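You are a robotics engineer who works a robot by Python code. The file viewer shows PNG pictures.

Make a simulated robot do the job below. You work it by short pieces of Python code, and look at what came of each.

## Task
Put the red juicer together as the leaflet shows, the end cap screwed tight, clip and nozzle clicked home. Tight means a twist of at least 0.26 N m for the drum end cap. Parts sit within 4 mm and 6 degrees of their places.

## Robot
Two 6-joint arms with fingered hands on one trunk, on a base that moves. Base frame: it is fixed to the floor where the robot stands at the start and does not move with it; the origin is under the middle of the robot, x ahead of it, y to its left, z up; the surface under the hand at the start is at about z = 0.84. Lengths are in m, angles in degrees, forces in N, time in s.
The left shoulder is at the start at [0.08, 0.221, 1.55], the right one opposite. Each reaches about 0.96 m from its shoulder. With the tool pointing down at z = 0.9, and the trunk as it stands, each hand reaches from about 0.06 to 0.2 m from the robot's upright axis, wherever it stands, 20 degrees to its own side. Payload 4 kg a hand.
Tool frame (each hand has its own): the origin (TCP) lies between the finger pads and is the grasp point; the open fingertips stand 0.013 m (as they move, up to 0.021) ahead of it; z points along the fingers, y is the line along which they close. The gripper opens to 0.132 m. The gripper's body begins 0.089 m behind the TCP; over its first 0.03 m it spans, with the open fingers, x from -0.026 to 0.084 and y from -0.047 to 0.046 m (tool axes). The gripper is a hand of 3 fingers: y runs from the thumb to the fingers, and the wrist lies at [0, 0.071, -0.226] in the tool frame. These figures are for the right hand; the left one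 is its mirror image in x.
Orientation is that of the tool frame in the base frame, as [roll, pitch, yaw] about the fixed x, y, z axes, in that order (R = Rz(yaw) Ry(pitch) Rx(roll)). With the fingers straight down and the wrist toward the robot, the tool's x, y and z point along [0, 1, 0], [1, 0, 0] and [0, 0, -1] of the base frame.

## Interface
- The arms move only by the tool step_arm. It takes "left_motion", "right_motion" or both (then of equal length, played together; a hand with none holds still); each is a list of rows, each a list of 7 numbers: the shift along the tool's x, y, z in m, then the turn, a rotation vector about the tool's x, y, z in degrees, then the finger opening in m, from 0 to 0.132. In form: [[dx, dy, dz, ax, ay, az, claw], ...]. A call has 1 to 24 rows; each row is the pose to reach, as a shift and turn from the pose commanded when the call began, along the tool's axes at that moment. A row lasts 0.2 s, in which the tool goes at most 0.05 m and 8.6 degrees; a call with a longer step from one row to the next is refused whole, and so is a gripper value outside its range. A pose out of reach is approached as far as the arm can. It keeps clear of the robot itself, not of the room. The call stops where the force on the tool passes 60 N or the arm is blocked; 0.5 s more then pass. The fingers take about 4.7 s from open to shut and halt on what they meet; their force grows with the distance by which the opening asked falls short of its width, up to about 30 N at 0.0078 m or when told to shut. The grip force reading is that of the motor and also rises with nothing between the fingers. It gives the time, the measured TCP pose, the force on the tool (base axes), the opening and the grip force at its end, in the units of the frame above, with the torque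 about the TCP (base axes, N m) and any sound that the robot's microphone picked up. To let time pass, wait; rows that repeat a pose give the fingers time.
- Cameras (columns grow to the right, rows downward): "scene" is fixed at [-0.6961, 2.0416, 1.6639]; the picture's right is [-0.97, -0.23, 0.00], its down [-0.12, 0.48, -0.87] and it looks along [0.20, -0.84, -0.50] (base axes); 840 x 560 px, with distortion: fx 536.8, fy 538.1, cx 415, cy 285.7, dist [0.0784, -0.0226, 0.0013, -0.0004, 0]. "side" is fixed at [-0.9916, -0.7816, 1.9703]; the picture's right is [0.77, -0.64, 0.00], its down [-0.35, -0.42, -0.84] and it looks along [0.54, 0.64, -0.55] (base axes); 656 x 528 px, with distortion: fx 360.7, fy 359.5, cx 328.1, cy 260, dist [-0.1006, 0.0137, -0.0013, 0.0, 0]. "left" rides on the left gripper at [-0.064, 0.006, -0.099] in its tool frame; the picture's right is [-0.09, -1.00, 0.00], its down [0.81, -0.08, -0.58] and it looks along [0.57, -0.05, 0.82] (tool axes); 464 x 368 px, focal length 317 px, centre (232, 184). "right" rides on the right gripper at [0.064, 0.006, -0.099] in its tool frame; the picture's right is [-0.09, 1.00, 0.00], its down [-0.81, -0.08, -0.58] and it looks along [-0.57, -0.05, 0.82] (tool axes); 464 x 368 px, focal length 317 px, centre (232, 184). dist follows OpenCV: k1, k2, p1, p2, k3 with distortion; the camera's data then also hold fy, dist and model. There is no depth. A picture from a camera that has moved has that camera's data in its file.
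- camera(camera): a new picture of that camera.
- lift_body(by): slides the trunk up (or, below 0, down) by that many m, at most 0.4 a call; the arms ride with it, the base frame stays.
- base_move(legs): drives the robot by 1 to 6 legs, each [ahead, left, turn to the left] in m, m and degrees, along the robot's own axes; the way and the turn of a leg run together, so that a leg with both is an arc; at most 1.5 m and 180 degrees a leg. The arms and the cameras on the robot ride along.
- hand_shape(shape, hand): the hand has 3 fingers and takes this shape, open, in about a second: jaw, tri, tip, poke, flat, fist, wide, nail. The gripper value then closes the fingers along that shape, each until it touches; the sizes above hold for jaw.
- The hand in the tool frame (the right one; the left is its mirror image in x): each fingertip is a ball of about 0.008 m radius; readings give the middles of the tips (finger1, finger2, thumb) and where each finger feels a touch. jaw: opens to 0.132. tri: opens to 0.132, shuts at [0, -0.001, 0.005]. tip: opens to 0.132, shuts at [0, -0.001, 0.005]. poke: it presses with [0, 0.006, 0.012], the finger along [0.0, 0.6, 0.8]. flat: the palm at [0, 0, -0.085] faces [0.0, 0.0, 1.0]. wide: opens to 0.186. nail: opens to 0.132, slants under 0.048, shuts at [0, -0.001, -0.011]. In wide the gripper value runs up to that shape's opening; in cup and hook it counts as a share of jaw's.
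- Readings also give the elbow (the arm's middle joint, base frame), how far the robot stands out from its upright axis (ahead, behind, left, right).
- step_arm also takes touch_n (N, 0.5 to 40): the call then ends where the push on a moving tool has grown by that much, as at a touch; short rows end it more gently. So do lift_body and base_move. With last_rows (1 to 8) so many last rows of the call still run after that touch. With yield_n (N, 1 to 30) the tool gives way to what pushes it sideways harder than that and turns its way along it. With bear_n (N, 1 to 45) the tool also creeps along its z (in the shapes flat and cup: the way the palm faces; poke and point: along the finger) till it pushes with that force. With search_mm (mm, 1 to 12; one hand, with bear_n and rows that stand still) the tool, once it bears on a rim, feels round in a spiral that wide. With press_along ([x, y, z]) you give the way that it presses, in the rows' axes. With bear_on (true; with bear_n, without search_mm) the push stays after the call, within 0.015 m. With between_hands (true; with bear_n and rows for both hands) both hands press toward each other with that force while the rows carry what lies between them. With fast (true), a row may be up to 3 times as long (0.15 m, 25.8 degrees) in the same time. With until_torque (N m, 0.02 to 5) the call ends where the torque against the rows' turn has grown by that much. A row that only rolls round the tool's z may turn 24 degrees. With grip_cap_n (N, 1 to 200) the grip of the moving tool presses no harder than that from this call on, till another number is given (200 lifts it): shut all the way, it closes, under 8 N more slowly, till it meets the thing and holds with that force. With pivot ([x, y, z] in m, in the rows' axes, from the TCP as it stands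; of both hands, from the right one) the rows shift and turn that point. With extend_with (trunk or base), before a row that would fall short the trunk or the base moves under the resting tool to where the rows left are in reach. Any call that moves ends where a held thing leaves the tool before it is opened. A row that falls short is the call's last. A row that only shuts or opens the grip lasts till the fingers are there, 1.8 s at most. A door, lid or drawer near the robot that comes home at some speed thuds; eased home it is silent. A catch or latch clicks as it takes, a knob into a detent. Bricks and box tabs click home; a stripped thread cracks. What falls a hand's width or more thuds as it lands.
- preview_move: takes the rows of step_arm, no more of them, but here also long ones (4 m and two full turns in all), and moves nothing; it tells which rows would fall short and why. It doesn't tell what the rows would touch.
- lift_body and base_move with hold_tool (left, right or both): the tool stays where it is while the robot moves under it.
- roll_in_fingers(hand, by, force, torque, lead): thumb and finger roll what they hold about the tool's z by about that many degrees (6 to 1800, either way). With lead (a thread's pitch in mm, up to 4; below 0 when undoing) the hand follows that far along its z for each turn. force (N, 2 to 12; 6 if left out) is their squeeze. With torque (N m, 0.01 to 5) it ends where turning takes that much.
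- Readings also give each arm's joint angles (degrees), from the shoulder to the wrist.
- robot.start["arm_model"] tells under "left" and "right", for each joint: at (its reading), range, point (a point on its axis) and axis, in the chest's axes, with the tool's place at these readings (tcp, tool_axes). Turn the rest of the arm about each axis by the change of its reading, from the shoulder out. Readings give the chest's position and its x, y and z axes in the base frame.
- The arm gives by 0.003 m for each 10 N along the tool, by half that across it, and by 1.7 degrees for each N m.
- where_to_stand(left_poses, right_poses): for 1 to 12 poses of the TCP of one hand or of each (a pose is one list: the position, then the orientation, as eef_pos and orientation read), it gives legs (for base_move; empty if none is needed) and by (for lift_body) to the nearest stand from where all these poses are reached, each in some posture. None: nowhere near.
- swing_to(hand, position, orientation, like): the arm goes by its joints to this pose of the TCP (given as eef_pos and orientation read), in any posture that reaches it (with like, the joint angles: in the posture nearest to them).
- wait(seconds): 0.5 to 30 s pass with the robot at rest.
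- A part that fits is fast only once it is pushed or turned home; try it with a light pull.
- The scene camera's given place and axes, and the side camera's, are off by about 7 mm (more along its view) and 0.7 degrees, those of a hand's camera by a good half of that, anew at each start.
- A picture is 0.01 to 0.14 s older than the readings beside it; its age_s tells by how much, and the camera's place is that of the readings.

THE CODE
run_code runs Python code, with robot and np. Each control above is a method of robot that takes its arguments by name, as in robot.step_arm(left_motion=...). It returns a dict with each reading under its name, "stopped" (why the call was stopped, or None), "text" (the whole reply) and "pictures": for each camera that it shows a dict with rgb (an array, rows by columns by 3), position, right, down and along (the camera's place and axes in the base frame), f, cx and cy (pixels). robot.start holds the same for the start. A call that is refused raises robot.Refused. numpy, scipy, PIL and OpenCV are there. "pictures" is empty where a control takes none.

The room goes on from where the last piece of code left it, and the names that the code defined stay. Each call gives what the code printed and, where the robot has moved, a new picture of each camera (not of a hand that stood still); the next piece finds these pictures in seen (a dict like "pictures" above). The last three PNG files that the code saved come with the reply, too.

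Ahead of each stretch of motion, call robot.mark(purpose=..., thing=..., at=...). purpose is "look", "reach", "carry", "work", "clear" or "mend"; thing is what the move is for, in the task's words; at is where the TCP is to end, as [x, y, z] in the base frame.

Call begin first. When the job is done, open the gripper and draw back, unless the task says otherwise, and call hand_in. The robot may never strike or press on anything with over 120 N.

Request:
begin()

```text
The code runs in /workdir/runs/start0.
time: 0.0
left_eef_pos: [0.729, 0.2214, 1.0184]
left_orientation: [151.3, 0.0, 90.0]
left_wrist_force: [0.2, 1.1, -0.4]
left_moment: [0.01, -0.02, 0.02]
left_width: 0.1318
left_grip_force: 0.1
left_shape: jaw
left_fingertips: [[-0.0115, 0.0735, 0.005], [0.0119, 0.0739, 0.0043], [0.0004, -0.0744, 0.0041]]
left_joint angles: [0.0, 36.6, 0.0, 56.8, 0.0, -104.6, 0.0]
left_elbow: [0.3333, 0.2219, 1.2715]
right_eef_pos: [0.6399, -0.1491, 0.9861]
right_orientation: [-179.9, -0.1, 90.0]
right_wrist_force: [-0.4, 0.0, 0.1]
right_moment: [-0.02, 0.02, -0.01]
right_width: 0.1321
right_grip_force: 0.0
right_shape: jaw
right_fingertips: [[0.0117, 0.0736, 0.0051], [-0.0121, 0.0736, 0.0047], [0.0002, -0.0753, 0.0036]]
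right_joint angles: [-6.6, 48.7, 0.0, 27.7, 4.7, -116.0, 7.1]
right_elbow: [0.3869, -0.1845, 1.3314]
trunk travel left (down, up): [-0.802, 0.038]
robot x, y, heading: [-0.0018, 0.0018, -0.2]
stands out: [0.807, 0.29, 0.293, 0.3]
chest position: [0.0059, 0.0005, 1.5508]
chest axes: [[1.0, 0.0, -0.0038], [0.0, 1.0, -0.0002], [0.0038, 0.0002, 1.0]]
at 0 s; pictures: scene, right, left, side
```

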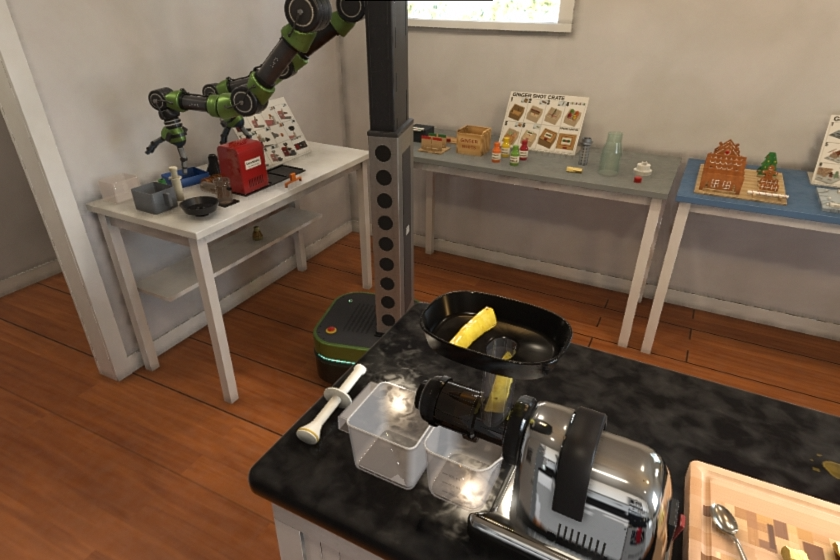

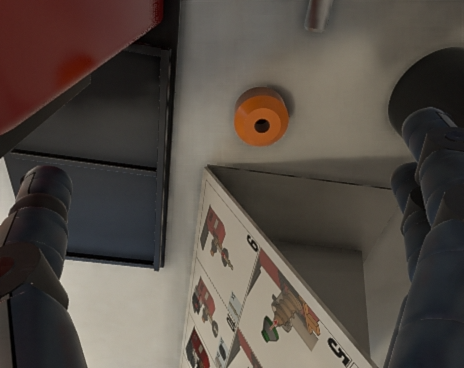

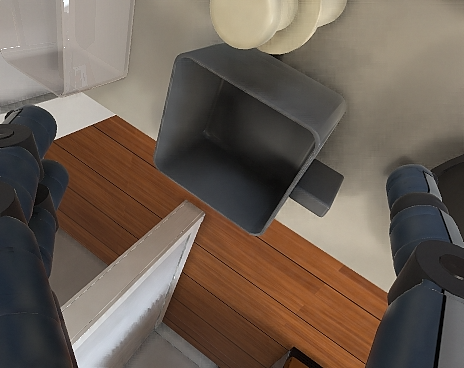

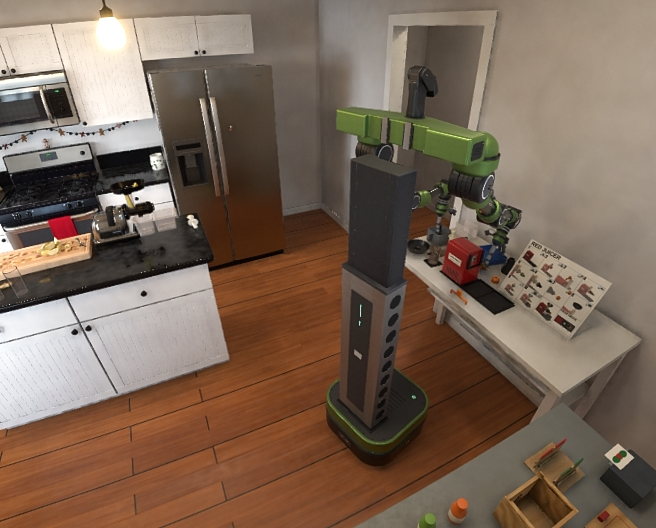

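```python
from PIL import Image
import cv2, json
print(robot.start.keys())
P=robot.start['pictures']
for k,v in P.items():
    print(k,{a:(b if a!='rgb' else b.shape) for a,b in v.items()})
def crop(pic,box,scale,name):
    im=Image.fromarray(pic['rgb']).crop(box)
    im=im.resize((int(im.width*scale),int(im.height*scale)),Image.LANCZOS)
    im.save(name)
crop(P['scene'],(80,70,340,250),5,'a.png')
crop(P['side'],(395,190,635,350),5,'b.png')
print(robot.start['arm_model'])
print([m for m in dir(robot) if not m.startswith('_')])
```

```text
dict_keys(['stopped', 'text', 'time', 'left_eef_pos', 'left_orientation', 'left_wrist_force', 'left_moment', 'left_width', 'left_grip_force', 'left_shape', 'left_fingertips', 'left_joint angles', 'left_elbow', 'right_eef_pos', 'right_orientation', 'right_wrist_force', 'right_moment', 'right_width', 'right_grip_force', 'right_shape', 'right_fingertips', 'right_joint angles', 'right_elbow', 'trunk travel left (down, up)', 'robot x, y, heading', 'stands out', 'chest position', 'chest axes', 'pictures', 'arm_model'])
scene {'position': array([-0.6961,  2.0416,  1.6639]), 'right': array([-0.972 , -0.2349,  0.    ]), 'down': array([-0.117 ,  0.4841, -0.8671]), 'along': array([ 0.2037, -0.8429, -0.4981]), 'f': 536.8, 'cx': 415.0, 'cy': 285.7, 'fy': 538.1, 'dist': array([ 0.0784, -0.0226,  0.0013, -0.0004,  0.    ]), 'model': 'radial', 'age_s': 0.033, 'rgb': (560, 840, 3)}
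right {'position': array([ 0.6459, -0.0848,  1.0844]), 'right': array([ 0.9956, -0.0937, -0.0013]), 'down': array([-0.0758, -0.8144,  0.5753]), 'along': array([-0.055 , -0.5726, -0.818 ]), 'f': 317.4, 'cx': 232.0, 'cy': 184.0, 'age_s': 0.049, 'rgb': (368, 464, 3)}
left {'position': array([0.6857, 0.1576, 1.1083]), 'right': array([-0.8746, -0.0926, -0.476 ]), 'down': array([-0.3413,  0.8148,  0.4686]), 'along': array([ 0.3445,  0.5722, -0.7443]), 'f': 317.4, 'cx': 232.0, 'cy': 184.0, 'age_s': 0.031, 'rgb': (368, 464, 3)}
side {'position': array([-0.9916, -0.7816,  1.9703]), 'right': array([ 0.7687, -0.6396,  0.    ]), 'down': array([-0.3488, -0.4192, -0.8382]), 'along': array([ 0.5361,  0.6443, -0.5454]), 'f': 360.7, 'cx': 328.1, 'cy': 260.0, 'fy': 359.5, 'dist': array([-0.1006,  0.0137, -0.0013,  0.    ,  0.    ]), 'model': 'radial', 'age_s': 0.051, 'rgb': (528, 656, 3)}
{'left': {'at': [0.0, 36.6, 0.0, 56.79, 0.0, -104.59, 0.0], 'range': [[-107.0, 107.0], [-66.0, 124.0], [0.0, 0.0], [2.0, 147.0], [-164.0, 164.0], [-115.0, 115.0], [-172.0, 172.0]], 'point': [[0.0737, 0.2205, 0.1041], [0.0741, 0.2205, 0.0005], [0.1415, 0.2205, -0.0896], [0.3292, 0.2206, -0.277], [0.4409, 0.2206, -0.308], [0.673, 0.2206, -0.2933], [0.6596, 0.2206, -0.362]], 'axis': [[-0.0038, -0.0002, 1.0], [0.0, -1.0, -0.0002], [0.0, 0.0, 0.0], [0.0, -1.0, -0.0002], [-0.998, 0.0, -0.0629], [0.0, -1.0, -0.0003], [0.1905, -0.0003, 0.9817]], 'slides': [False, False, False, False, False, False, False], 'tcp': [0.7206, 0.2206, -0.5249], 'tool_axes': [[0.0, 1.0, 0.0003], [0.8745, -0.0001, 0.4851], [0.4851, 0.0002, -0.8745]]}, 'right': {'at': [-6.57, 48.7, 0.0, 27.73, 4.68, -116.04, 7.11], 'range': [[-107.0, 107.0], [-66.0, 124.0], [0.0, 0.0], [2.0, 147.0], [-164.0, 164.0], [-115.0, 115.0], [-172.0, 172.0]], 'point':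 [[0.0737, -0.2212, 0.104], [0.0741, -0.2212, 0.0004], [0.1584, -0.2115, -0.0735], [0.3797, -0.186, -0.2174], [0.4768, -0.1748, -0.2796], [0.7016, -0.149, -0.3333], [0.6569, -0.149, -0.3872]], 'axis': [[0.0038, 0.0002, -1.0], [0.1144, -0.9934, 0.0002], [0.0, 0.0, 0.0], [0.1144, -0.9934, 0.0002], [0.9666, 0.1113, -0.2309], [0.0953, -0.9923, -0.0791], [-0.6381, 0.0001, -0.77]], 'slides': [False, False, False, False, False, False, False], 'tcp': [0.6323, -0.1489, -0.5594], 'tool_axes': [[0.0, 1.0, 0.0002], [1.0, 0.0, 0.0061], [0.0061, 0.0002, -1.0]]}}
['Refused', 'start']
at 0 s; pictures: a.png, b.png
```

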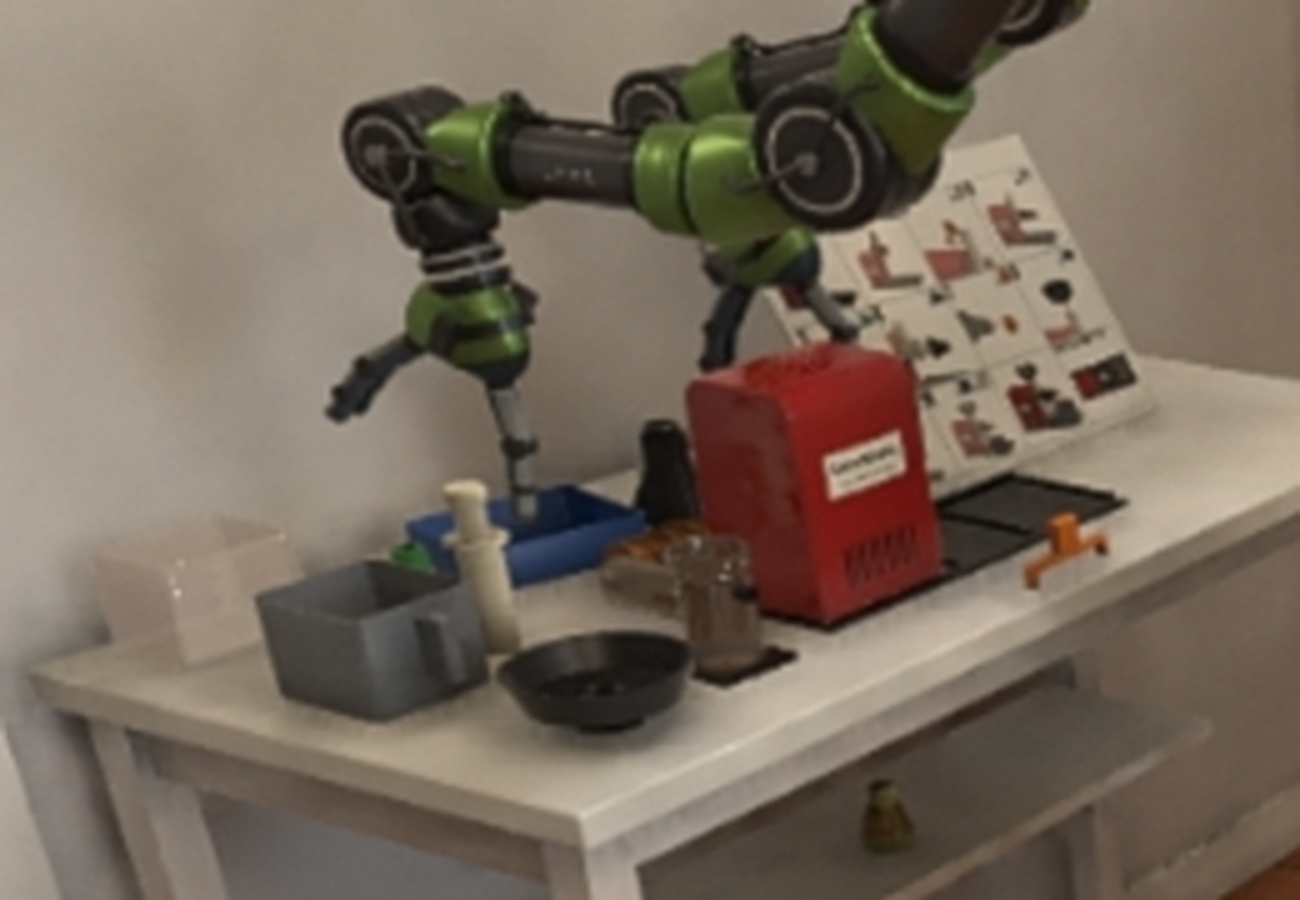

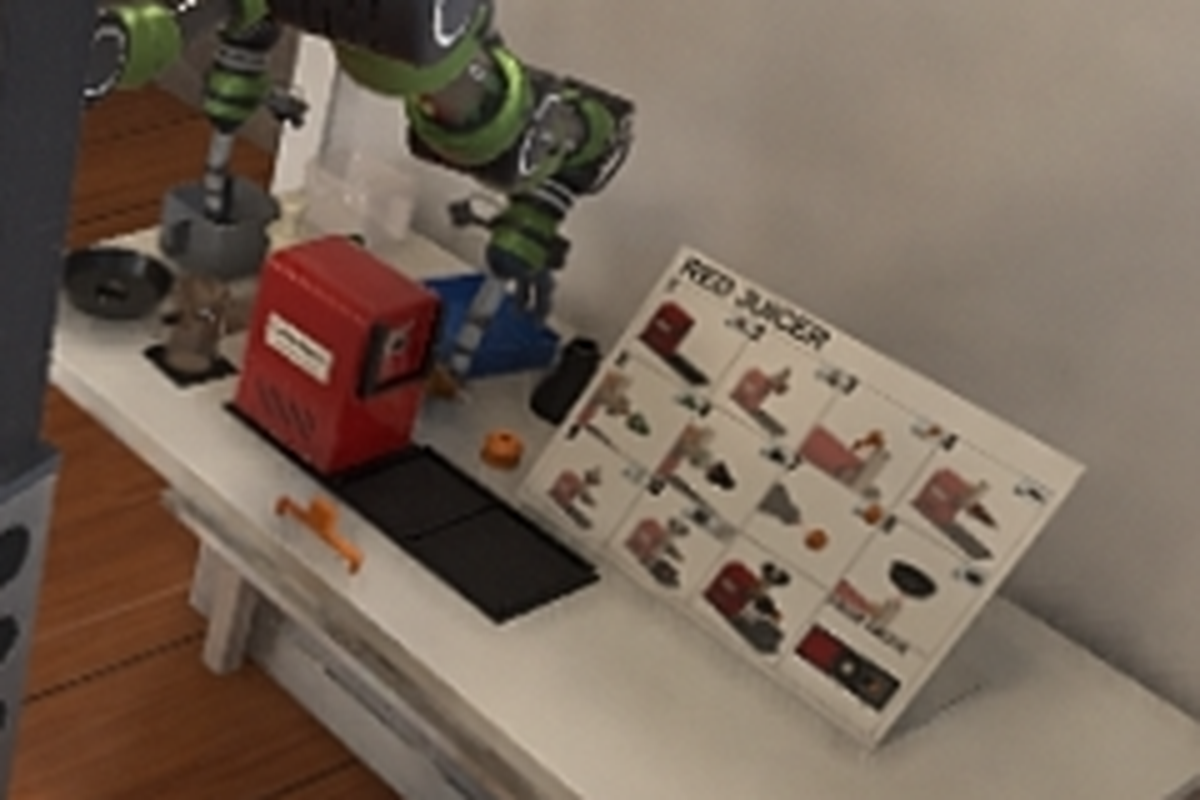

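```python
from scipy.spatial.transform import Rotation as Rot, Slerp
np.set_printoptions(precision=4,suppress=True,linewidth=160)
def Kof(p): return np.array([[p['f'],0,p['cx']],[0,p.get('fy',p['f']),p['cy']],[0,0,1.]])
def Rc(p):
    M=np.array([p['right'],p['down'],p['along']],float); U,_,V=np.linalg.svd(M); return U@V
def ray(p,uv):
    n=cv2.undistortPoints(np.array([[uv]],float),Kof(p),np.array(p.get('dist',np.zeros(5)),float))[0,0]
    d=Rc(p).T@np.array([n[0],n[1],1]); return np.array(p['position'],float),d/np.linalg.norm(d)
def proj(p,X):
    X=np.atleast_2d(np.array(X,float)); c=(X-p['position'])@Rc(p).T
    return cv2.projectPoints(c,np.zeros(3),np.zeros(3),Kof(p),np.array(p.get('dist',np.zeros(5)),float))[0][:,0]
def onz(p,uv,z):
    o,d=ray(p,uv); return o+d*(z-o[2])/d[2]
def onplane(p,uv,P0,n):
    o,d=ray(p,uv); return o+d*((np.array(P0)-o)@n)/(d@n)
def tri(*obs):
    A=np.zeros((3,3));b=np.zeros(3);L=[]
    for p,uv in obs:
        o,d=ray(p,uv);M=np.eye(3)-np.outer(d,d);A+=M;b+=M@o;L.append((M,o))
    X=np.linalg.solve(A,b); return X,np.array([np.linalg.norm(M@(X-o)) for M,o in L])
def avgpic(cam,n=6):
    ps=[robot.camera(camera=cam)['pictures'][cam] for i in range(n)]
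    q=dict(ps[-1]); q['rgb']=np.mean([p['rgb'].astype(float) for p in ps],0).round().astype(np.uint8); return q
S0=avgpic('scene'); D0=avgpic('side')
sc=lambda x,y:(80+x/5-.5,70+y/5-.5); sd=lambda x,y:(395+x/5-.5,190+y/5-.5)
pairs={'leaf TR':((1018,135),(1085,467)),'leaf BR':((1155,408),(876,745)),'mat corner near':((1128,500),(499,622)),'mat corner far':((1012,473),(600,575)),'clip top':((1065,515),(322,500)),
'tray':((595,665),(118,272)),'cap top':((662,425),(581,343))}
for k,(a,b) in pairs.items(): print(k,*tri((S0,sc(*a)),(D0,sd(*b))))
print('leaf BL',onz(D0,sd(518,497),0.84))
print('nozzle',tri((P['right'],(262,125)),(D0,sd(503,438))))
for uv in [(30,670),(585,820)]: print(onz(S0,sc(*uv),0.84))
for uv in [(641,339),(558,398)]: print(onz(D0,uv,0.84))
crop(D0,(490,230,620,345),9,'a.png')
crop(S0,(90,130,250,230),8,'b.png')
crop(P['right'],(0,0,464,368),2.5,'c.png')
```

```text
leaf TR [ 0.6685 -0.6697  1.1049] [0.0003 0.0003]
leaf BR [ 0.5319 -0.6358  0.8408] [0.0016 0.0016]
mat corner near [ 0.4222 -0.3175  0.8443] [0.0015 0.0015]
mat corner far [ 0.5585 -0.3513  0.8496] [0.0019 0.0019]
clip top [ 0.3941 -0.1257  0.8923] [0.0012 0.0012]
tray [0.5976 0.2908 0.8868] [0.0003 0.0003]
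cap top [ 0.8159 -0.1763  0.9273] [0.0003 0.0003]
leaf BL [ 0.6236 -0.2282  0.84  ]
nozzle (array([ 0.6579, -0.1821,  0.8749]), array([0.0001, 0.0001]))
[1.0969 0.31   0.84  ]
[0.5065 0.4627 0.84  ]
[ 0.7925 -0.8764  0.84  ]
[ 0.172  -0.7307  0.84  ]
at 0 s; pictures: a.png, b.png, c.png
```

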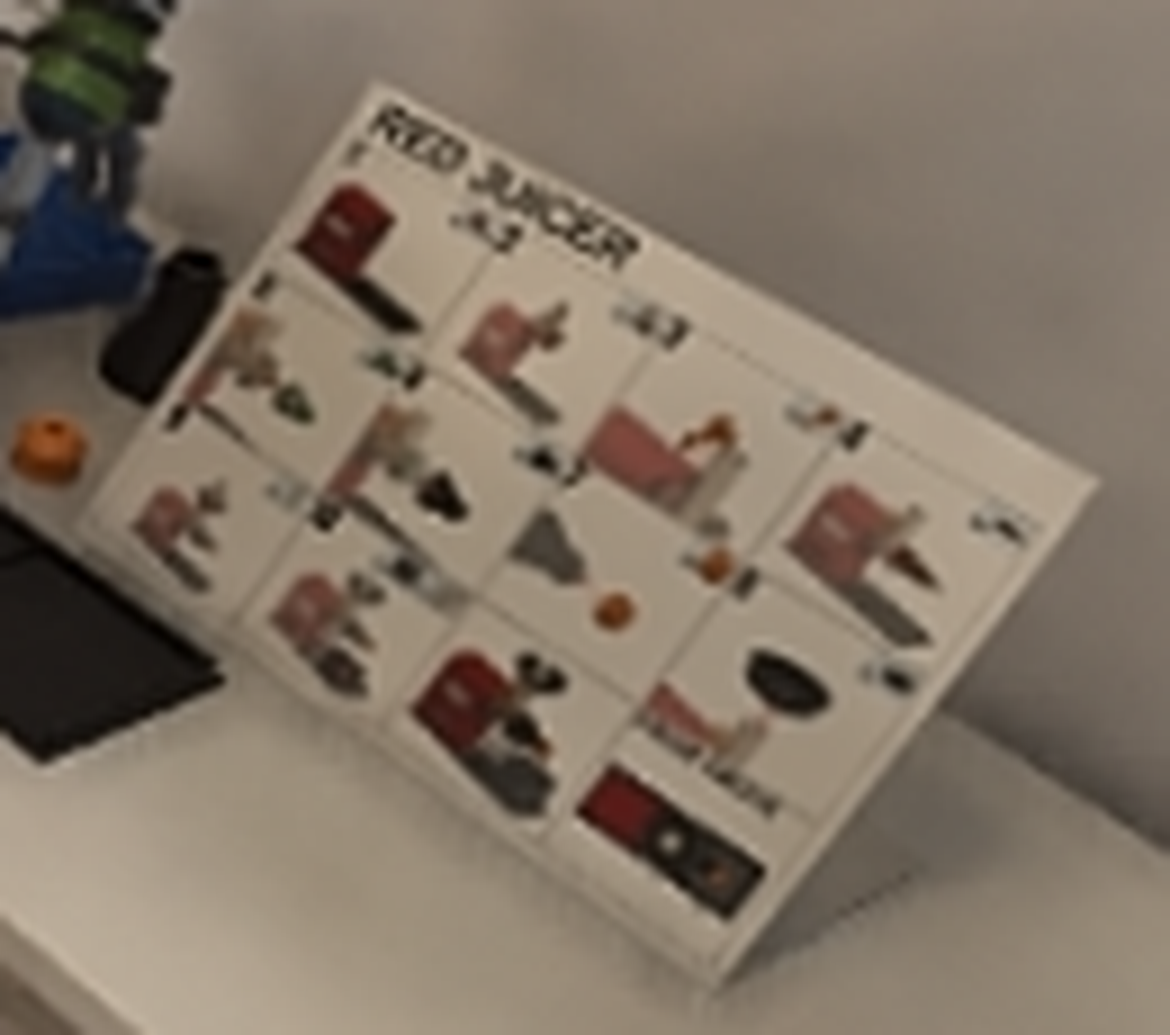

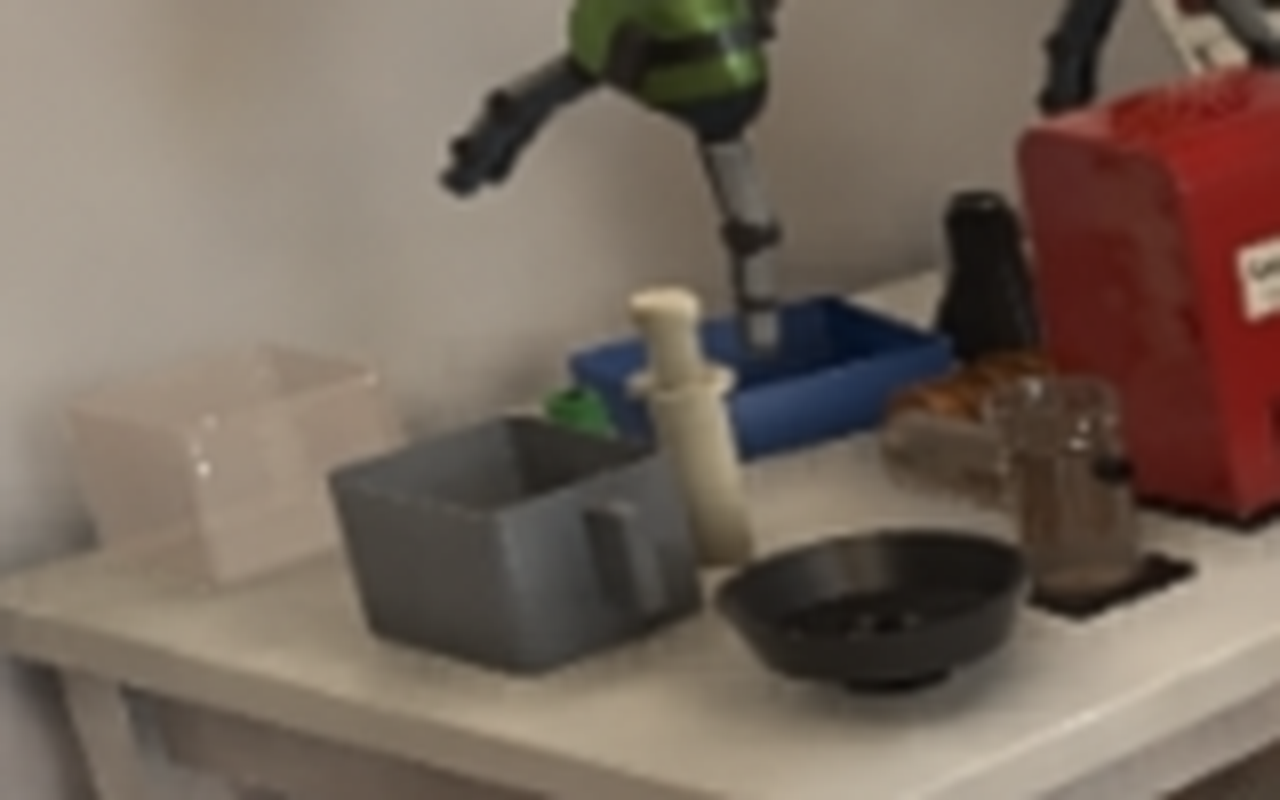

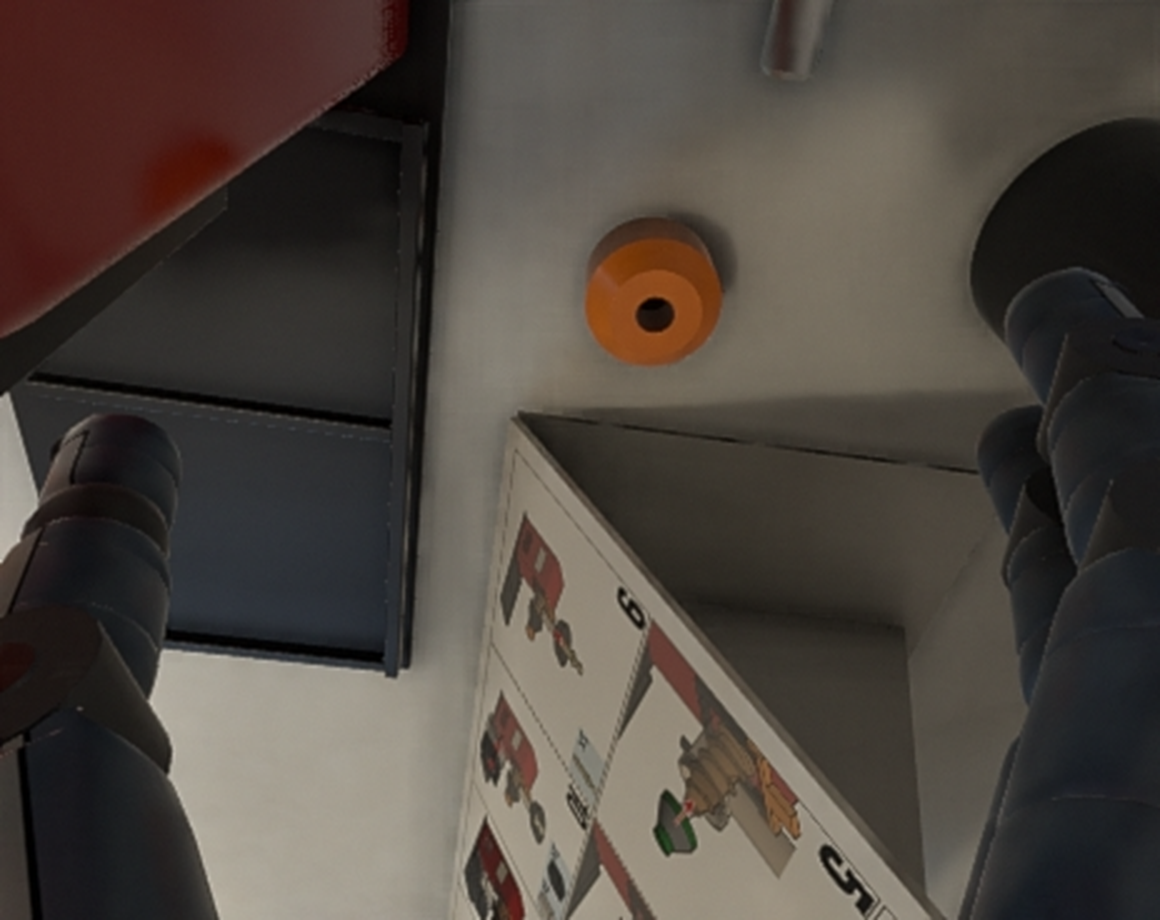

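```python
from scipy.optimize import least_squares
AM=robot.start['arm_model']
ST=dict(robot.start)
def upd(r):
    for k,v in r.items():
        if k not in('pictures',): ST[k]=v
    return r
def Rof(rpy): return Rot.from_euler('xyz',rpy,degrees=True).as_matrix()
def rpy(R): return Rot.from_matrix(R).as_euler('xyz',degrees=True)
def rv(ax,deg): ax=np.array(ax,float); return Rot.from_rotvec(ax/np.linalg.norm(ax)*np.radians(deg)).as_matrix()
def unit(v): v=np.array(v,float); return v/np.linalg.norm(v)
def pose(h): return np.array(ST[h+'_eef_pos'],float),Rof(ST[h+'_orientation'])
def chest(): return np.array(ST['chest position'],float),np.array(ST['chest axes'],float).T
JI=[0,1,3,4,5,6]
def _rod(a,t):
    K=np.array([[0,-a[2],a[1]],[a[2],0,-a[0]],[-a[1],a[0],0]]); return np.eye(3)+np.sin(t)*K+(1-np.cos(t))*K@K
_AM={h:dict(at=np.array(AM[h]['at'])[JI],pt=np.array(AM[h]['point'])[JI],ax=np.array([unit(AM[h]['axis'][i]) for i in JI]),rg=np.array(AM[h]['range'])[JI],tcp=np.array(AM[h]['tcp']),R=np.array(AM[h]['tool_axes']).T) for h in AM}
def fk(h,q,ch=None):
    m=_AM[h];c,C=ch if ch is not None else chest()
    R=np.eye(3);t=np.zeros(3);pts=[];axs=[]
    for i in range(6):
        pts.append(c+C@(R@m['pt'][i]+t)); axs.append(C@R@m['ax'][i])
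        Ri=_rod(m['ax'][i],np.radians(q[i]-m['at'][i])); t=t+R@(m['pt'][i]-Ri@m['pt'][i]); R=R@Ri
    return c+C@(R@m['tcp']+t),C@R@m['R'],np.array(pts),np.array(axs)
def qnow(h): return np.array(ST[h+'_joint angles'],float)[JI]
def ik(h,p,R,q0,ch=None,it=60,lim=True):
    q=np.array(q0,float);rg=_AM[h]['rg']
    for k in range(it):
        P_,R_,pts,axs=fk(h,q,ch)
        e=np.r_[p-P_,0.3*Rot.from_matrix(R@R_.T).as_rotvec()]
        if np.linalg.norm(e)<1e-4: break
        J=np.r_[np.cross(axs,P_-pts).T,0.3*axs.T]
        dq=np.degrees(np.linalg.solve(J.T@J+1e-4*np.eye(6),J.T@e)); dq*=min(1,25/np.abs(dq).max())
        q=q+dq
        if lim: q=np.clip(q,rg[:,0],rg[:,1])
    return q,np.linalg.norm(e)
def iks(h,p,R,ch=None):
    out=[];rg=_AM[h]['rg']
    for q5,q6,q7 in [(0,-60,0),(90,-60,90),(-90,-60,-90),(0,60,0),(90,60,-90)]:
        q,e=ik(h,np.array(p,float),R,[0,30,60,q5,q6,q7],ch,lim=False)
        if e<1e-3:
            for qq in (q.copy(),np.r_[q[:3],q[3]+180,-q[4],q[5]+180]):
                qq,e2=ik(h,np.array(p,float),R,qq,ch,lim=False); qq=(qq+180)%360-180
                if e2<1e-3 and np.all(qq>=rg[:,0]) and np.all(qq<=rg[:,1]) and not any(np.abs(qq-o).max()<2 for o in out): out.append(qq)
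            if 0<((q[2]+180)%360-180): break
    return out
for h in('left','right'):
    a=fk(h,qnow(h)); print(a[0],pose(h)[0],rpy(a[1]),a[2][[1,2,4]])
for yaw in range(-180,180,30):
    print(yaw,[q.round(0) for q in iks('right',[0.55,-0.2,0.95],Rof([180,0,yaw]))])
```

```text
[0.7245 0.221  1.0232] [0.729  0.2214 1.0184] [151.1998  -0.0035  90.0002] [[0.08   0.221  1.551 ]
 [0.334  0.221  1.2725]
 [0.6778 0.221  1.255 ]]
[ 0.636  -0.1481  0.9888] [ 0.6399 -0.1491  0.9861] [179.8606  -0.0261  90.0298] [[ 0.08   -0.2207  1.551 ]
 [ 0.3848 -0.1854  1.332 ]
 [ 0.7061 -0.1482  1.2147]]
-180 [array([-11.,  15.,  77., -40., -99., -83.]), array([-11.,  15.,  77., 140.,  99.,  97.])]
-150 [array([ -11.,    9.,   85.,  -38.,  -81., -108.]), array([-11.,   9.,  85., 142.,  81.,  72.])]
-120 [array([  -8.,    5.,   91.,  -26.,  -64., -137.]), array([ -8.,   5.,  91., 154.,  64.,  43.])]
-90 []
-60 [array([  2.,   4.,  92.,  23., -62., 143.]), array([   2.,    4.,   92., -157.,   62.,  -37.])]
-30 [array([  5.,   8.,  86.,  37., -78., 112.]), array([   5.,    8.,   86., -143.,   78.,  -68.])]
0 [array([  6.,  14.,  79.,  40., -96.,  87.]), array([   6.,   14.,   79., -140.,   96.,  -93.])]
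30 [array([   5.,   20.,   70.,   35., -112.,   62.]), array([   5.,   20.,   70., -145.,  112., -118.])]
60 []
90 []
120 []
150 [array([  -9.,   21.,   69.,  -33., -114.,  -58.]), array([ -9.,  21.,  69., 147., 114., 122.])]
at 0 s; pictures: none, as the robot has not moved
```

```python
for k,(a,b) in {'motor bot nr':((945,572),(330,475)),'motor bot nl':((828,622),(232,403)),'label c':((866,466),(299,347)),'motor top nr':((905,360),(372,310)),'drum top':((706,548),(205,285)),'jug rim near':((372,622),(165,195))}.items(): print(k,*tri((S0,sc(*a)),(D0,sd(*b))))
print('motor far r',onz(D0,sd(415,442),0.85),'far l',onz(S0,sc(715,595),0.85))
for k,uv in {'pusher base':(498,645),'jug b1':(378,720),'jug b2':(282,698),'jug b3':(487,680),'clear b1':(185,668),'clear b2':(115,645),'auger':(635,605),'blue':(512,588),'green':(410,585),'drumplate1':(722,686),'drumplate2':(797,656)}.items(): print(k,onz(S0,sc(*uv),0.84))
print('auger shaft',onz(P['right'],(315,28),0.865))
print('pusher top',tri((S0,sc(465,487)),(P['left'],(242,15))))
print('socket',onplane(D0,sd(397,348),[0.47,-0.1,0.9],np.array([0.24,0.97,0])))
for uv in [(170,50),(158,269)]: print(onz(P['right'],uv,0.85))
```

```text
motor bot nr [ 0.4951 -0.0794  0.8467] [0.0003 0.0003]
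motor bot nl [0.5277 0.068  0.8478] [0.0017 0.0017]
label c [ 0.5114 -0.0039  0.9635] [0.001 0.001]
motor top nr [ 0.5033 -0.0753  1.0403] [0.0044 0.0044]
drum top [0.5721 0.1565 0.9399] [0.0007 0.0007]
jug rim near [0.745  0.3385 0.9231] [0.0015 0.0015]
motor far r [ 0.6135 -0.1087  0.85  ] far l [0.6541 0.0341 0.85  ]
pusher base [0.7774 0.1653 0.84  ]
jug b1 [0.7679 0.3333 0.84  ]
jug b2 [0.8682 0.3121 0.84  ]
jug b3 [0.7387 0.2375 0.84  ]
clear b1 [0.9843 0.2752 0.84  ]
clear b2 [1.0736 0.2449 0.84  ]
auger [0.7231 0.0499 0.84  ]
blue [0.8492 0.0387 0.84  ]
green [0.9378 0.0547 0.84  ]
drumplate1 [0.5509 0.2019 0.84  ]
drumplate2 [0.527  0.1258 0.84  ]
auger shaft [ 0.6943 -0.124   0.865 ]
pusher top (array([0.7559, 0.1781, 0.9783]), array([0.006, 0.006]))
socket [ 0.5078 -0.1093  1.015 ]
[ 0.5978 -0.1313  0.85  ]
[ 0.5373 -0.3564  0.85  ]
at 0 s; pictures: none, as the robot has not moved
```

```python
from scipy.interpolate import PchipInterpolator
CMD={h:[*pose(h),0.132] for h in('left','right')}
def sync(h): CMD[h][0],CMD[h][1]=pose(h)
def ang(Ra,Rb): return np.degrees(Rot.from_matrix(Ra.T@Rb).magnitude())
def plan(h,wps,v=0.04,w=7.5,n=None,smooth=True,start=None):
    """wps: list of (p,R,g) (None keeps). returns list of absolute poses"""
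    L=[list(start or CMD[h])]
    for wp in wps:
        wp=list(wp)+[None]*(3-len(wp)); L.append([np.array(wp[i],float) if wp[i] is not None else L[-1][i] for i in range(3)])
    d=[max(np.linalg.norm(b[0]-a[0])/v,ang(a[1],b[1])/w,0.05) for a,b in zip(L,L[1:])]
    s=np.r_[0,np.cumsum(d)];T=s[-1]
    N=n or int(np.ceil(T+(1.5 if (T>2 and smooth) else 0)-1e-6))
    sp=np.ones(N)
    if smooth and N>=4: sp[0]=sp[-1]=0.45; sp[1]=sp[-2]=0.85
    ts=np.clip(np.cumsum(sp)/sp.sum()*T,0,T)
    Ps=np.array([l[0] for l in L])
    lin=lambda t:np.array([np.interp(t,s,Ps[:,k]) for k in range(3)])
    sl=Slerp(s,Rot.from_matrix([l[1] for l in L]))
    out=[]
    for t in ts:
        b=min(1.0,t,T-t) if smooth else 0
        p=np.mean([lin(t+x*b) for x in np.linspace(-1,1,5)],0)
        out.append((p,sl(t).as_matrix(),float(np.interp(t,s,[float(l[2]) for l in L]))))
    return out
def torows(h,ps,base=None):
    p0,R0,_=base or CMD[h]
    return [[*map(float,R0.T@(p-p0)),*map(float,np.degrees(Rot.from_matrix(R0.T@R).as_rotvec())),float(g)] for p,R,g in ps]
def brief(r,hs):
    for h in hs:
        print(h,'p',np.array(r[h+'_eef_pos']),'o',np.array(r[h+'_orientation']),'F',np.array(r[h+'_wrist_force']),'M',np.array(r[h+'_moment']),'w',r[h+'_width'],'gf',r[h+'_grip_force'],'q',qnow(h).round(0))
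    std=set(robot.start.keys())
    print('  t',r['time'],'stopped',r['stopped'],{k:v for k,v in r.items() if k not in std})
def run(left=None,right=None,quiet=False,**kw):
    pl={h:p for h,p in(('left',left),('right',right)) if p}
    N=max(len(p) for p in pl.values())
    for h in pl: pl[h]=list(pl[h])+[pl[h][-1]]*(N-len(pl[h]))
    k=int(np.ceil(N/24));m=int(np.ceil(N/k))
    for i in range(0,N,m):
        r=upd(robot.step_arm(**{h+'_motion':torows(h,p[i:i+m]) for h,p in pl.items()},**kw))
        for h,p in pl.items():
            CMD[h]=list(p[i:i+m][-1])
            if r['stopped'] or any(x in kw for x in('bear_n','yield_n')): sync(h)
        if r['stopped']: break
    if not quiet: brief(r,pl)
    return r
def go(h,wps,v=0.04,w=7.5,n=None,smooth=True,**kw): return run(**{h:plan(h,wps,v,w,n,smooth)},**kw)
def check(h,ps,q=None,ch=None,show=True):
    q=qnow(h) if q is None else q;Q=[];E=[]
    for p,R,g in ps:
        q,e=ik(h,p,R,q,ch);Q.append(q);E.append(e)
    Q=np.array(Q)
    if show: print('rows',len(ps),'maxerr %.4f'%max(E),'at',int(np.argmax(E)),'qmin',Q.min(0).round(0),'qmax',Q.max(0).round(0),'end',Q[-1].round(0),'maxstep',np.abs(np.diff(Q,axis=0)).max().round(0) if len(Q)>1 else 0)
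    return Q
CAM={}
for h in('left','right'):
    p,R=pose(h); CAM[h]=(R.T@(P[h]['position']-p),R.T@Rc(P[h]).T); print(CAM[h])
def lookpose(h,c,target,down):
    a=unit(np.array(target)-c); d=np.array(down,float); d=unit(d-a*(d@a)); r=np.cross(d,a)
    R=np.array([r,d,a]).T@CAM[h][1].T; return np.array(c)-R@CAM[h][0],R
pl,Rl=lookpose('right',[0.37,-0.385,1.16],[0.646,-0.449,0.972],[0,0,1]); print(pl,rpy(Rl),iks('right',pl,Rl))
p1=np.array([0.64,-0.10,1.17]);R1=Rof([180,0,167])
pa=plan('right',[([0.66,-0.149,1.10],Rof([168,0,90])),([0.655,-0.13,1.15],Rof([168,0,115])),(p1,R1)])
Q=check('right',pa)
pb=plan('right',[([0.48,-0.2,1.17],Rof([180,10,167])),(pl,Rl)],start=pa[-1]); check('right',pb,Q[-1])
print(robot.preview_move(right_motion=torows('right',pa))['text'])
```

```text
(array([-0.0638,  0.0052, -0.0996]), array([[-0.0926,  0.8148,  0.5722],
       [-0.9957, -0.0743, -0.0553],
       [-0.0025, -0.5749,  0.8182]]))
(array([ 0.0645,  0.0058, -0.0982]), array([[-0.0937, -0.8134, -0.5741],
       [ 0.9956, -0.0769, -0.0536],
       [-0.0006, -0.5766,  0.8171]]))
[ 0.4635 -0.4065  1.0919] [-177.8847   21.1241  172.7083] [array([  17.2255,   -4.5252,  122.2806,  -37.911 ,  -89.2483, -101.1773]), array([ 17.2512,  -4.5343, 122.3015, 142.1021,  89.238 ,  78.7988])]
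rows 15 maxerr 0.1834 at 6 qmin [ -19.   39.   35.  -44. -115.  -82.] qmax [  -6.   47.   75.    5. -115.    9.] end [ -19.   42.   72.  -44. -115.  -82.] maxstep 15.0
rows 12 maxerr 0.1091 at 3 qmin [ -18.   -5.   78.  -55. -115. -101.] qmax [ 17.  39. 125. -38. -89. -84.] end [  17.   -5.  122.  -38.  -89. -101.] maxstep 10.0
right hand would fall short: row 1, 2, 3, 4, 5, 6, 7, 8, 9, 10, 11, 12, 13, 14, 15 (row 1: joint 5 at its end (1 is at the shoulder); short by 0.016 m and 2.0 degrees; no clear posture reaches the last pose from here; it does with the base 0.0 m ahead and 0.3 to the left; it does with the tool turned by [16.0, -25.0, 0.0] degrees about the base axes; with extend_with the robot looks for a place from which the rows are in reach)
right fingertips at the last pose, as now bent (base frame): [[0.642, -0.025, 1.166], [0.665, -0.03, 1.166], [0.62, -0.173, 1.167]]
at 0 s; pictures: scene, side
```

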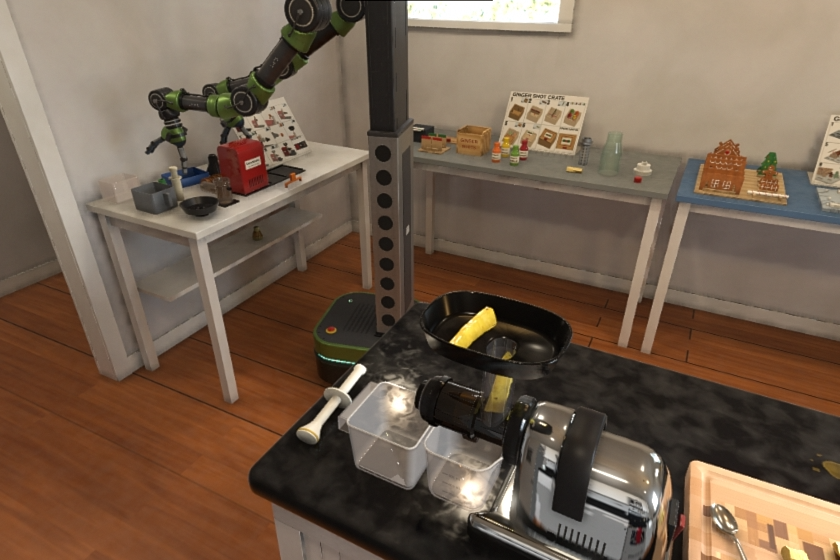

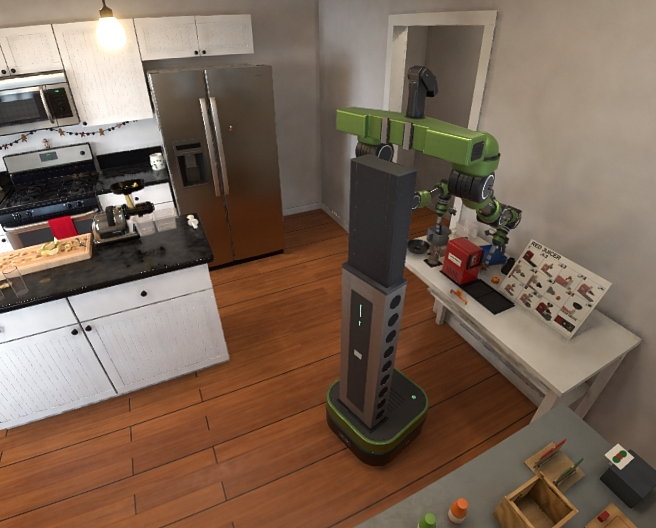

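```python
TH=-13.5
def tf(th): return np.array([np.sin(np.radians(th)),-np.cos(np.radians(th)),0]),np.array([np.cos(np.radians(th)),np.sin(np.radians(th)),0])
U,V=tf(TH);Z=np.array([0,0,1.])
OBS={}
def box(name,c,half,R): OBS[name]=('b',np.array(c,float),np.array(half,float),np.array(R))
def cyl(name,xy,r,z1,z0=0.84): OBS[name]=('c',np.array([xy[0],xy[1],(z0+z1)/2]),np.array([r,(z1-z0)/2]),None)
def sdf(o,X):
    d=X-o[1]
    q=np.abs(d@o[3])-o[2] if o[0]=='b' else np.c_[np.hypot(d[:,0],d[:,1]),np.abs(d[:,2])]-o[2]
    return np.linalg.norm(np.maximum(q,0),axis=1)+np.minimum(q.max(1),0)
RT=rv(Z,TH)
box('table',[0.64,-0.21,0.81],[0.31,0.62,0.03],RT)
box('motor',[0.573,-0.021,0.955],[0.066,0.077,0.115],RT)
lu=unit([0.1366,-0.034,0.264]);lr=unit([-0.092,-0.408,0]);ln=unit(np.cross(lr,lu));lu=np.cross(ln,lr)
box('leaflet',[0.646,-0.449,0.972],[0.21,0.15,0.005],np.array([lr,lu,ln]).T)
cyl('cap',[0.816,-0.176],0.04,0.93);cyl('nozzle',[0.658,-0.182],0.02,0.875);cyl('pusher',[0.765,0.172],0.03,0.985);cyl('hopper',[0.598,0.291],0.07,0.895);cyl('drum',[0.572,0.157],0.04,0.945)
cyl('jug',[0.80,0.275],0.085,0.93);cyl('bin',[1.01,0.21],0.085,0.93);cyl('clip',[0.394,-0.126],0.05,0.895)
box('wall',np.array([1.0969,0.31,1.2])+V*0.13,[0.1,2,1.2],RT)
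def handpts(h,g):
    sx=1 if h=='right' else -1;S=[]
    for t in np.linspace(0,1,7):
        for x in(-.012,.012): S.append([x,(g/2+.008)*(1-t)+.032*t+0.012*np.sin(np.pi*t),.005-.094*t,.009+.005*t])
        S.append([0,-(g/2+.009)*(1-t)-.032*t-0.012*np.sin(np.pi*t),.004-.093*t,.009+.005*t])
    S+=[[0,.018,-.115,.03],[0,-.018,-.115,.03],[sx*.064,.006,-.108,.022],[sx*.04,.006,-.12,.02],[0,0.005,-.14,.042],[0,.03,-.175,.045]]
    return np.array(S)
def clear(h,ps,Q=None,skip=(),extra=None,ch=None,show=True):
    res={}
    for i,(p,R,g) in enumerate(ps):
        S=handpts(h,g);tags=['fing']*21+['body']*6
        if extra is not None: S=np.r_[S,extra];tags+=['held']*len(extra)
        X=p+S[:,:3]@R.T;rad=S[:,3]
        if Q is not None:
            pts=fk(h,Q[i],ch)[2]
            A=[pts[4]]+[pts[3]+(pts[4]-pts[3])*t for t in np.linspace(0,.8,5)]+[pts[2]]
            X=np.r_[X,A];rad=np.r_[rad,.06,[.05]*5,.07];tags+=['wrist']+['fore']*5+['elbow']
        for k,o in OBS.items():
            if k in skip: continue
            d=sdf(o,X)-rad;j=d.argmin()
            if k not in res or d[j]<res[k][0]: res[k]=(round(float(d[j]),3),i,tags[j])
    if show: print('clear',{k:v for k,v in res.items() if v[0]<0.05})
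    return res
def verify(h,ps,q=None,**kw):
    Q=check(h,ps,q,kw.get('ch')); clear(h,ps,Q,**kw); return Q
p1=np.array([0.56,-0.19,1.16]);R1=Rof([165,14,175])
pa=plan('right',[([0.645,-0.152,1.09],Rof([152,0,92])),([0.61,-0.165,1.14],Rof([155,12,130])),(p1,R1)])
Q=verify('right',pa)
pb=plan('right',[(pl,Rl)],start=pa[-1]); verify('right',pb,Q[-1])
print(robot.preview_move(right_motion=torows('right',pa))['text'])
```

```text
rows 17 maxerr 0.0955 at 7 qmin [  -9.   16.   39.  -31. -115.  -93.] qmax [  -6.   44.  114.    4. -115.    7.] end [  -6.   16.  114.  -31. -115.  -93.] maxstep 18.0
clear {'motor': (0.017, 0, 'body')}
rows 8 maxerr 0.0070 at 0 qmin [  -5.   -5.  115.  -38. -115. -101.] qmax [ 17.  14. 122. -32. -89. -94.] end [  17.   -5.  122.  -38.  -89. -101.] maxstep 5.0
clear {}
right hand would fall short: row 1, 2, 3, 4, 5, 6, 7, 8, 9, 10, 11, 12, 13, 14, 15, 16, 17 (row 1: joint 5 at its end (1 is at the shoulder); short by 0.011 m and 3.0 degrees; no clear posture reaches the last pose from here; it does with the base 0.0 m ahead and 0.1 to the left; it does with the tool turned by [14.0, -1.0, 4.0] degrees about the base axes; with extend_with the robot looks for a place from which the rows are in reach)
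right fingertips at the last pose, as now bent (base frame): [[0.548, -0.116, 1.172], [0.571, -0.118, 1.178], [0.556, -0.261, 1.139]]
at 0 s; pictures: scene, side
```

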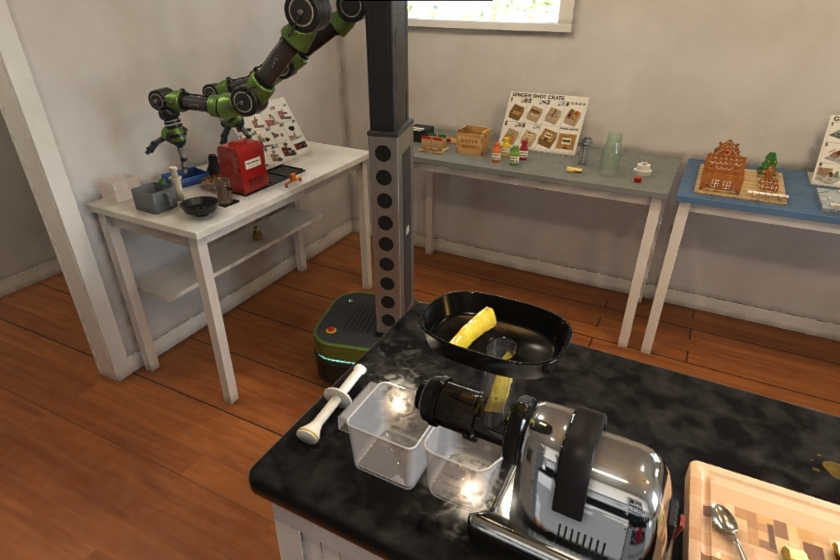

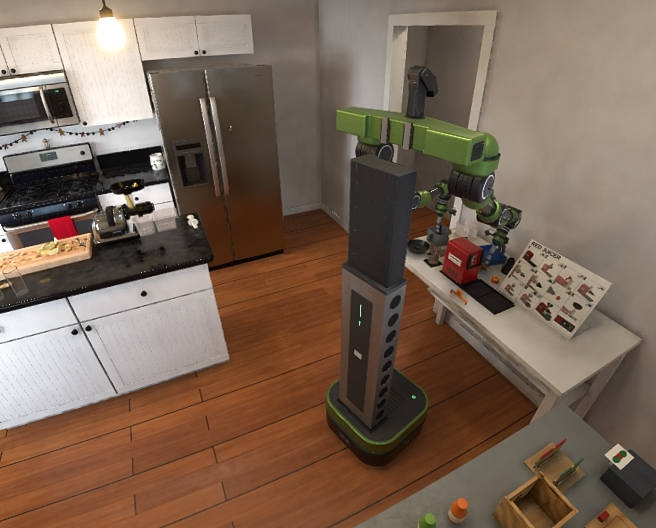

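```python
def iksoft(h,p,R,q0,ch=None,m=4,wr=0.03):
    rg=_AM[h]['rg']
    def f(q):
        a=fk(h,q,ch); return np.r_[a[0]-p,wr*Rot.from_matrix(R@a[1].T).as_rotvec(),1e-6*(q-q0)]
    return least_squares(f,np.clip(q0,rg[:,0]+m+.1,rg[:,1]-m-.1),bounds=(rg[:,0]+m,rg[:,1]-m)).x
def resample(D,v=0.04,w=7.5,n=None):
    d=[max(np.linalg.norm(b[0]-a[0])/v,ang(a[1],b[1])/w,1e-4) for a,b in zip(D,D[1:])]
    s=np.r_[0,np.cumsum(d)];T=s[-1];N=n or int(np.ceil(T+(1.5 if T>2 else 0)))
    sp=np.ones(N)
    if N>=4: sp[0]=sp[-1]=0.45; sp[1]=sp[-2]=0.85
    ts=np.clip(np.cumsum(sp)/sp.sum()*T,0,T);sl=Slerp(s,Rot.from_matrix([l[1] for l in D]));Ps=np.array([l[0] for l in D])
    return [(np.array([np.interp(t,s,Ps[:,k]) for k in range(3)]),sl(t).as_matrix(),float(np.interp(t,s,[l[2] for l in D]))) for t in ts]
def jplan(h,wps,v=0.04,w=7.5,n=None,start=None,q0=None,ch=None):
    """wps (p,R,g,qseed); path smooth in joint space"""
    s0=list(start or CMD[h]); q=ik(h,s0[0],s0[1],qnow(h) if q0 is None else q0,ch,lim=False)[0]
    qs=[q];gs=[s0[2]]
    for i,wp in enumerate(wps):
        wp=list(wp)+[None]*(4-len(wp)); seed=np.array(wp[3],float) if wp[3] is not None else q
        if wp[0] is None: q=seed
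        else:
            q,e=ik(h,np.array(wp[0],float),wp[1],seed,ch)
            if e>1e-3 or (i<len(wps)-1 and np.min(np.r_[q-_AM[h]['rg'][:,0],_AM[h]['rg'][:,1]-q])<4):
                q=iksoft(h,np.array(wp[0],float),wp[1],seed,ch); a=fk(h,q,ch); print(' wp',i,'soft: dp %.3f dang %.1f'%(np.linalg.norm(a[0]-wp[0]),ang(a[1],wp[1])))
        qs.append(q);gs.append(wp[2] if wp[2] is not None else gs[-1])
    qs=np.array(qs);F=[fk(h,q,ch) for q in qs]
    s=np.r_[0,np.cumsum([max(np.linalg.norm(b[0]-a[0])/v,ang(a[1],b[1])/w,np.abs(qa-qb).max()/20,.1) for a,b,qa,qb in zip(F,F[1:],qs,qs[1:])])]
    I=PchipInterpolator(s,qs)
    D=[(*fk(h,I(t),ch)[:2],np.interp(t,s,gs)) for t in np.linspace(0,s[-1],120)]
    return resample(D,v,w,n)
def prev(**k):
    print(robot.preview_move(**{h+'_motion':torows(h,p if len(p)<=24 else [p[int(round(i))] for i in np.linspace(0,len(p)-1,24)]) for h,p in k.items()})['text'])
pa=jplan('right',[([0.65,-0.155,1.09],Rof([165,5,105])),([0.58,-0.19,1.15],Rof([180,14,185]))])
Q=verify('right',pa);print(pa[-1][0],rpy(pa[-1][1]))
pb=jplan('right',[(pl,Rl)],start=pa[-1],q0=Q[-1]); verify('right',pb,Q[-1])
prev(right=pa+pb)
```

```text
wp 0 soft: dp 0.011 dang 50.0
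 wp 1 soft: dp 0.000 dang 0.0
rows 24 maxerr 0.0124 at 6 qmin [ -17.   17.   14.  -45. -115.  -99.] qmax [  -7.   61.  108.    4. -110.   48.] end [ -12.   17.  108.  -45. -110.  -99.] maxstep 10.0
clear {'motor': (0.002, 4, 'fing')}
[ 0.58 -0.19  1.15] [ 179.9999   14.0002 -175.0004]
rows 8 maxerr 0.0000 at 5 qmin [ -11.   -5.  109.  -44. -109. -101.] qmax [ 17.  16. 122. -38. -89. -99.] end [  17.   -5.  122.  -38.  -89. -101.] maxstep 5.0
clear {}
right hand would fall short: row 4, 8, 9, 10, 11, 12, 13, 14, 15, 16, 17, 18, 19, 20, 21, 22, 23, 24 (row 4: joint 5 at its end (1 is at the shoulder); short by 0.019 m and 7.0 degrees; another posture of the arm reaches the last pose; with extend_with the robot looks for a place from which the rows are in reach)
right fingertips at the last pose, as now bent (base frame): [[0.461, -0.332, 1.081], [0.483, -0.335, 1.09], [0.451, -0.481, 1.092]]
at 0 s; pictures: scene, side
```

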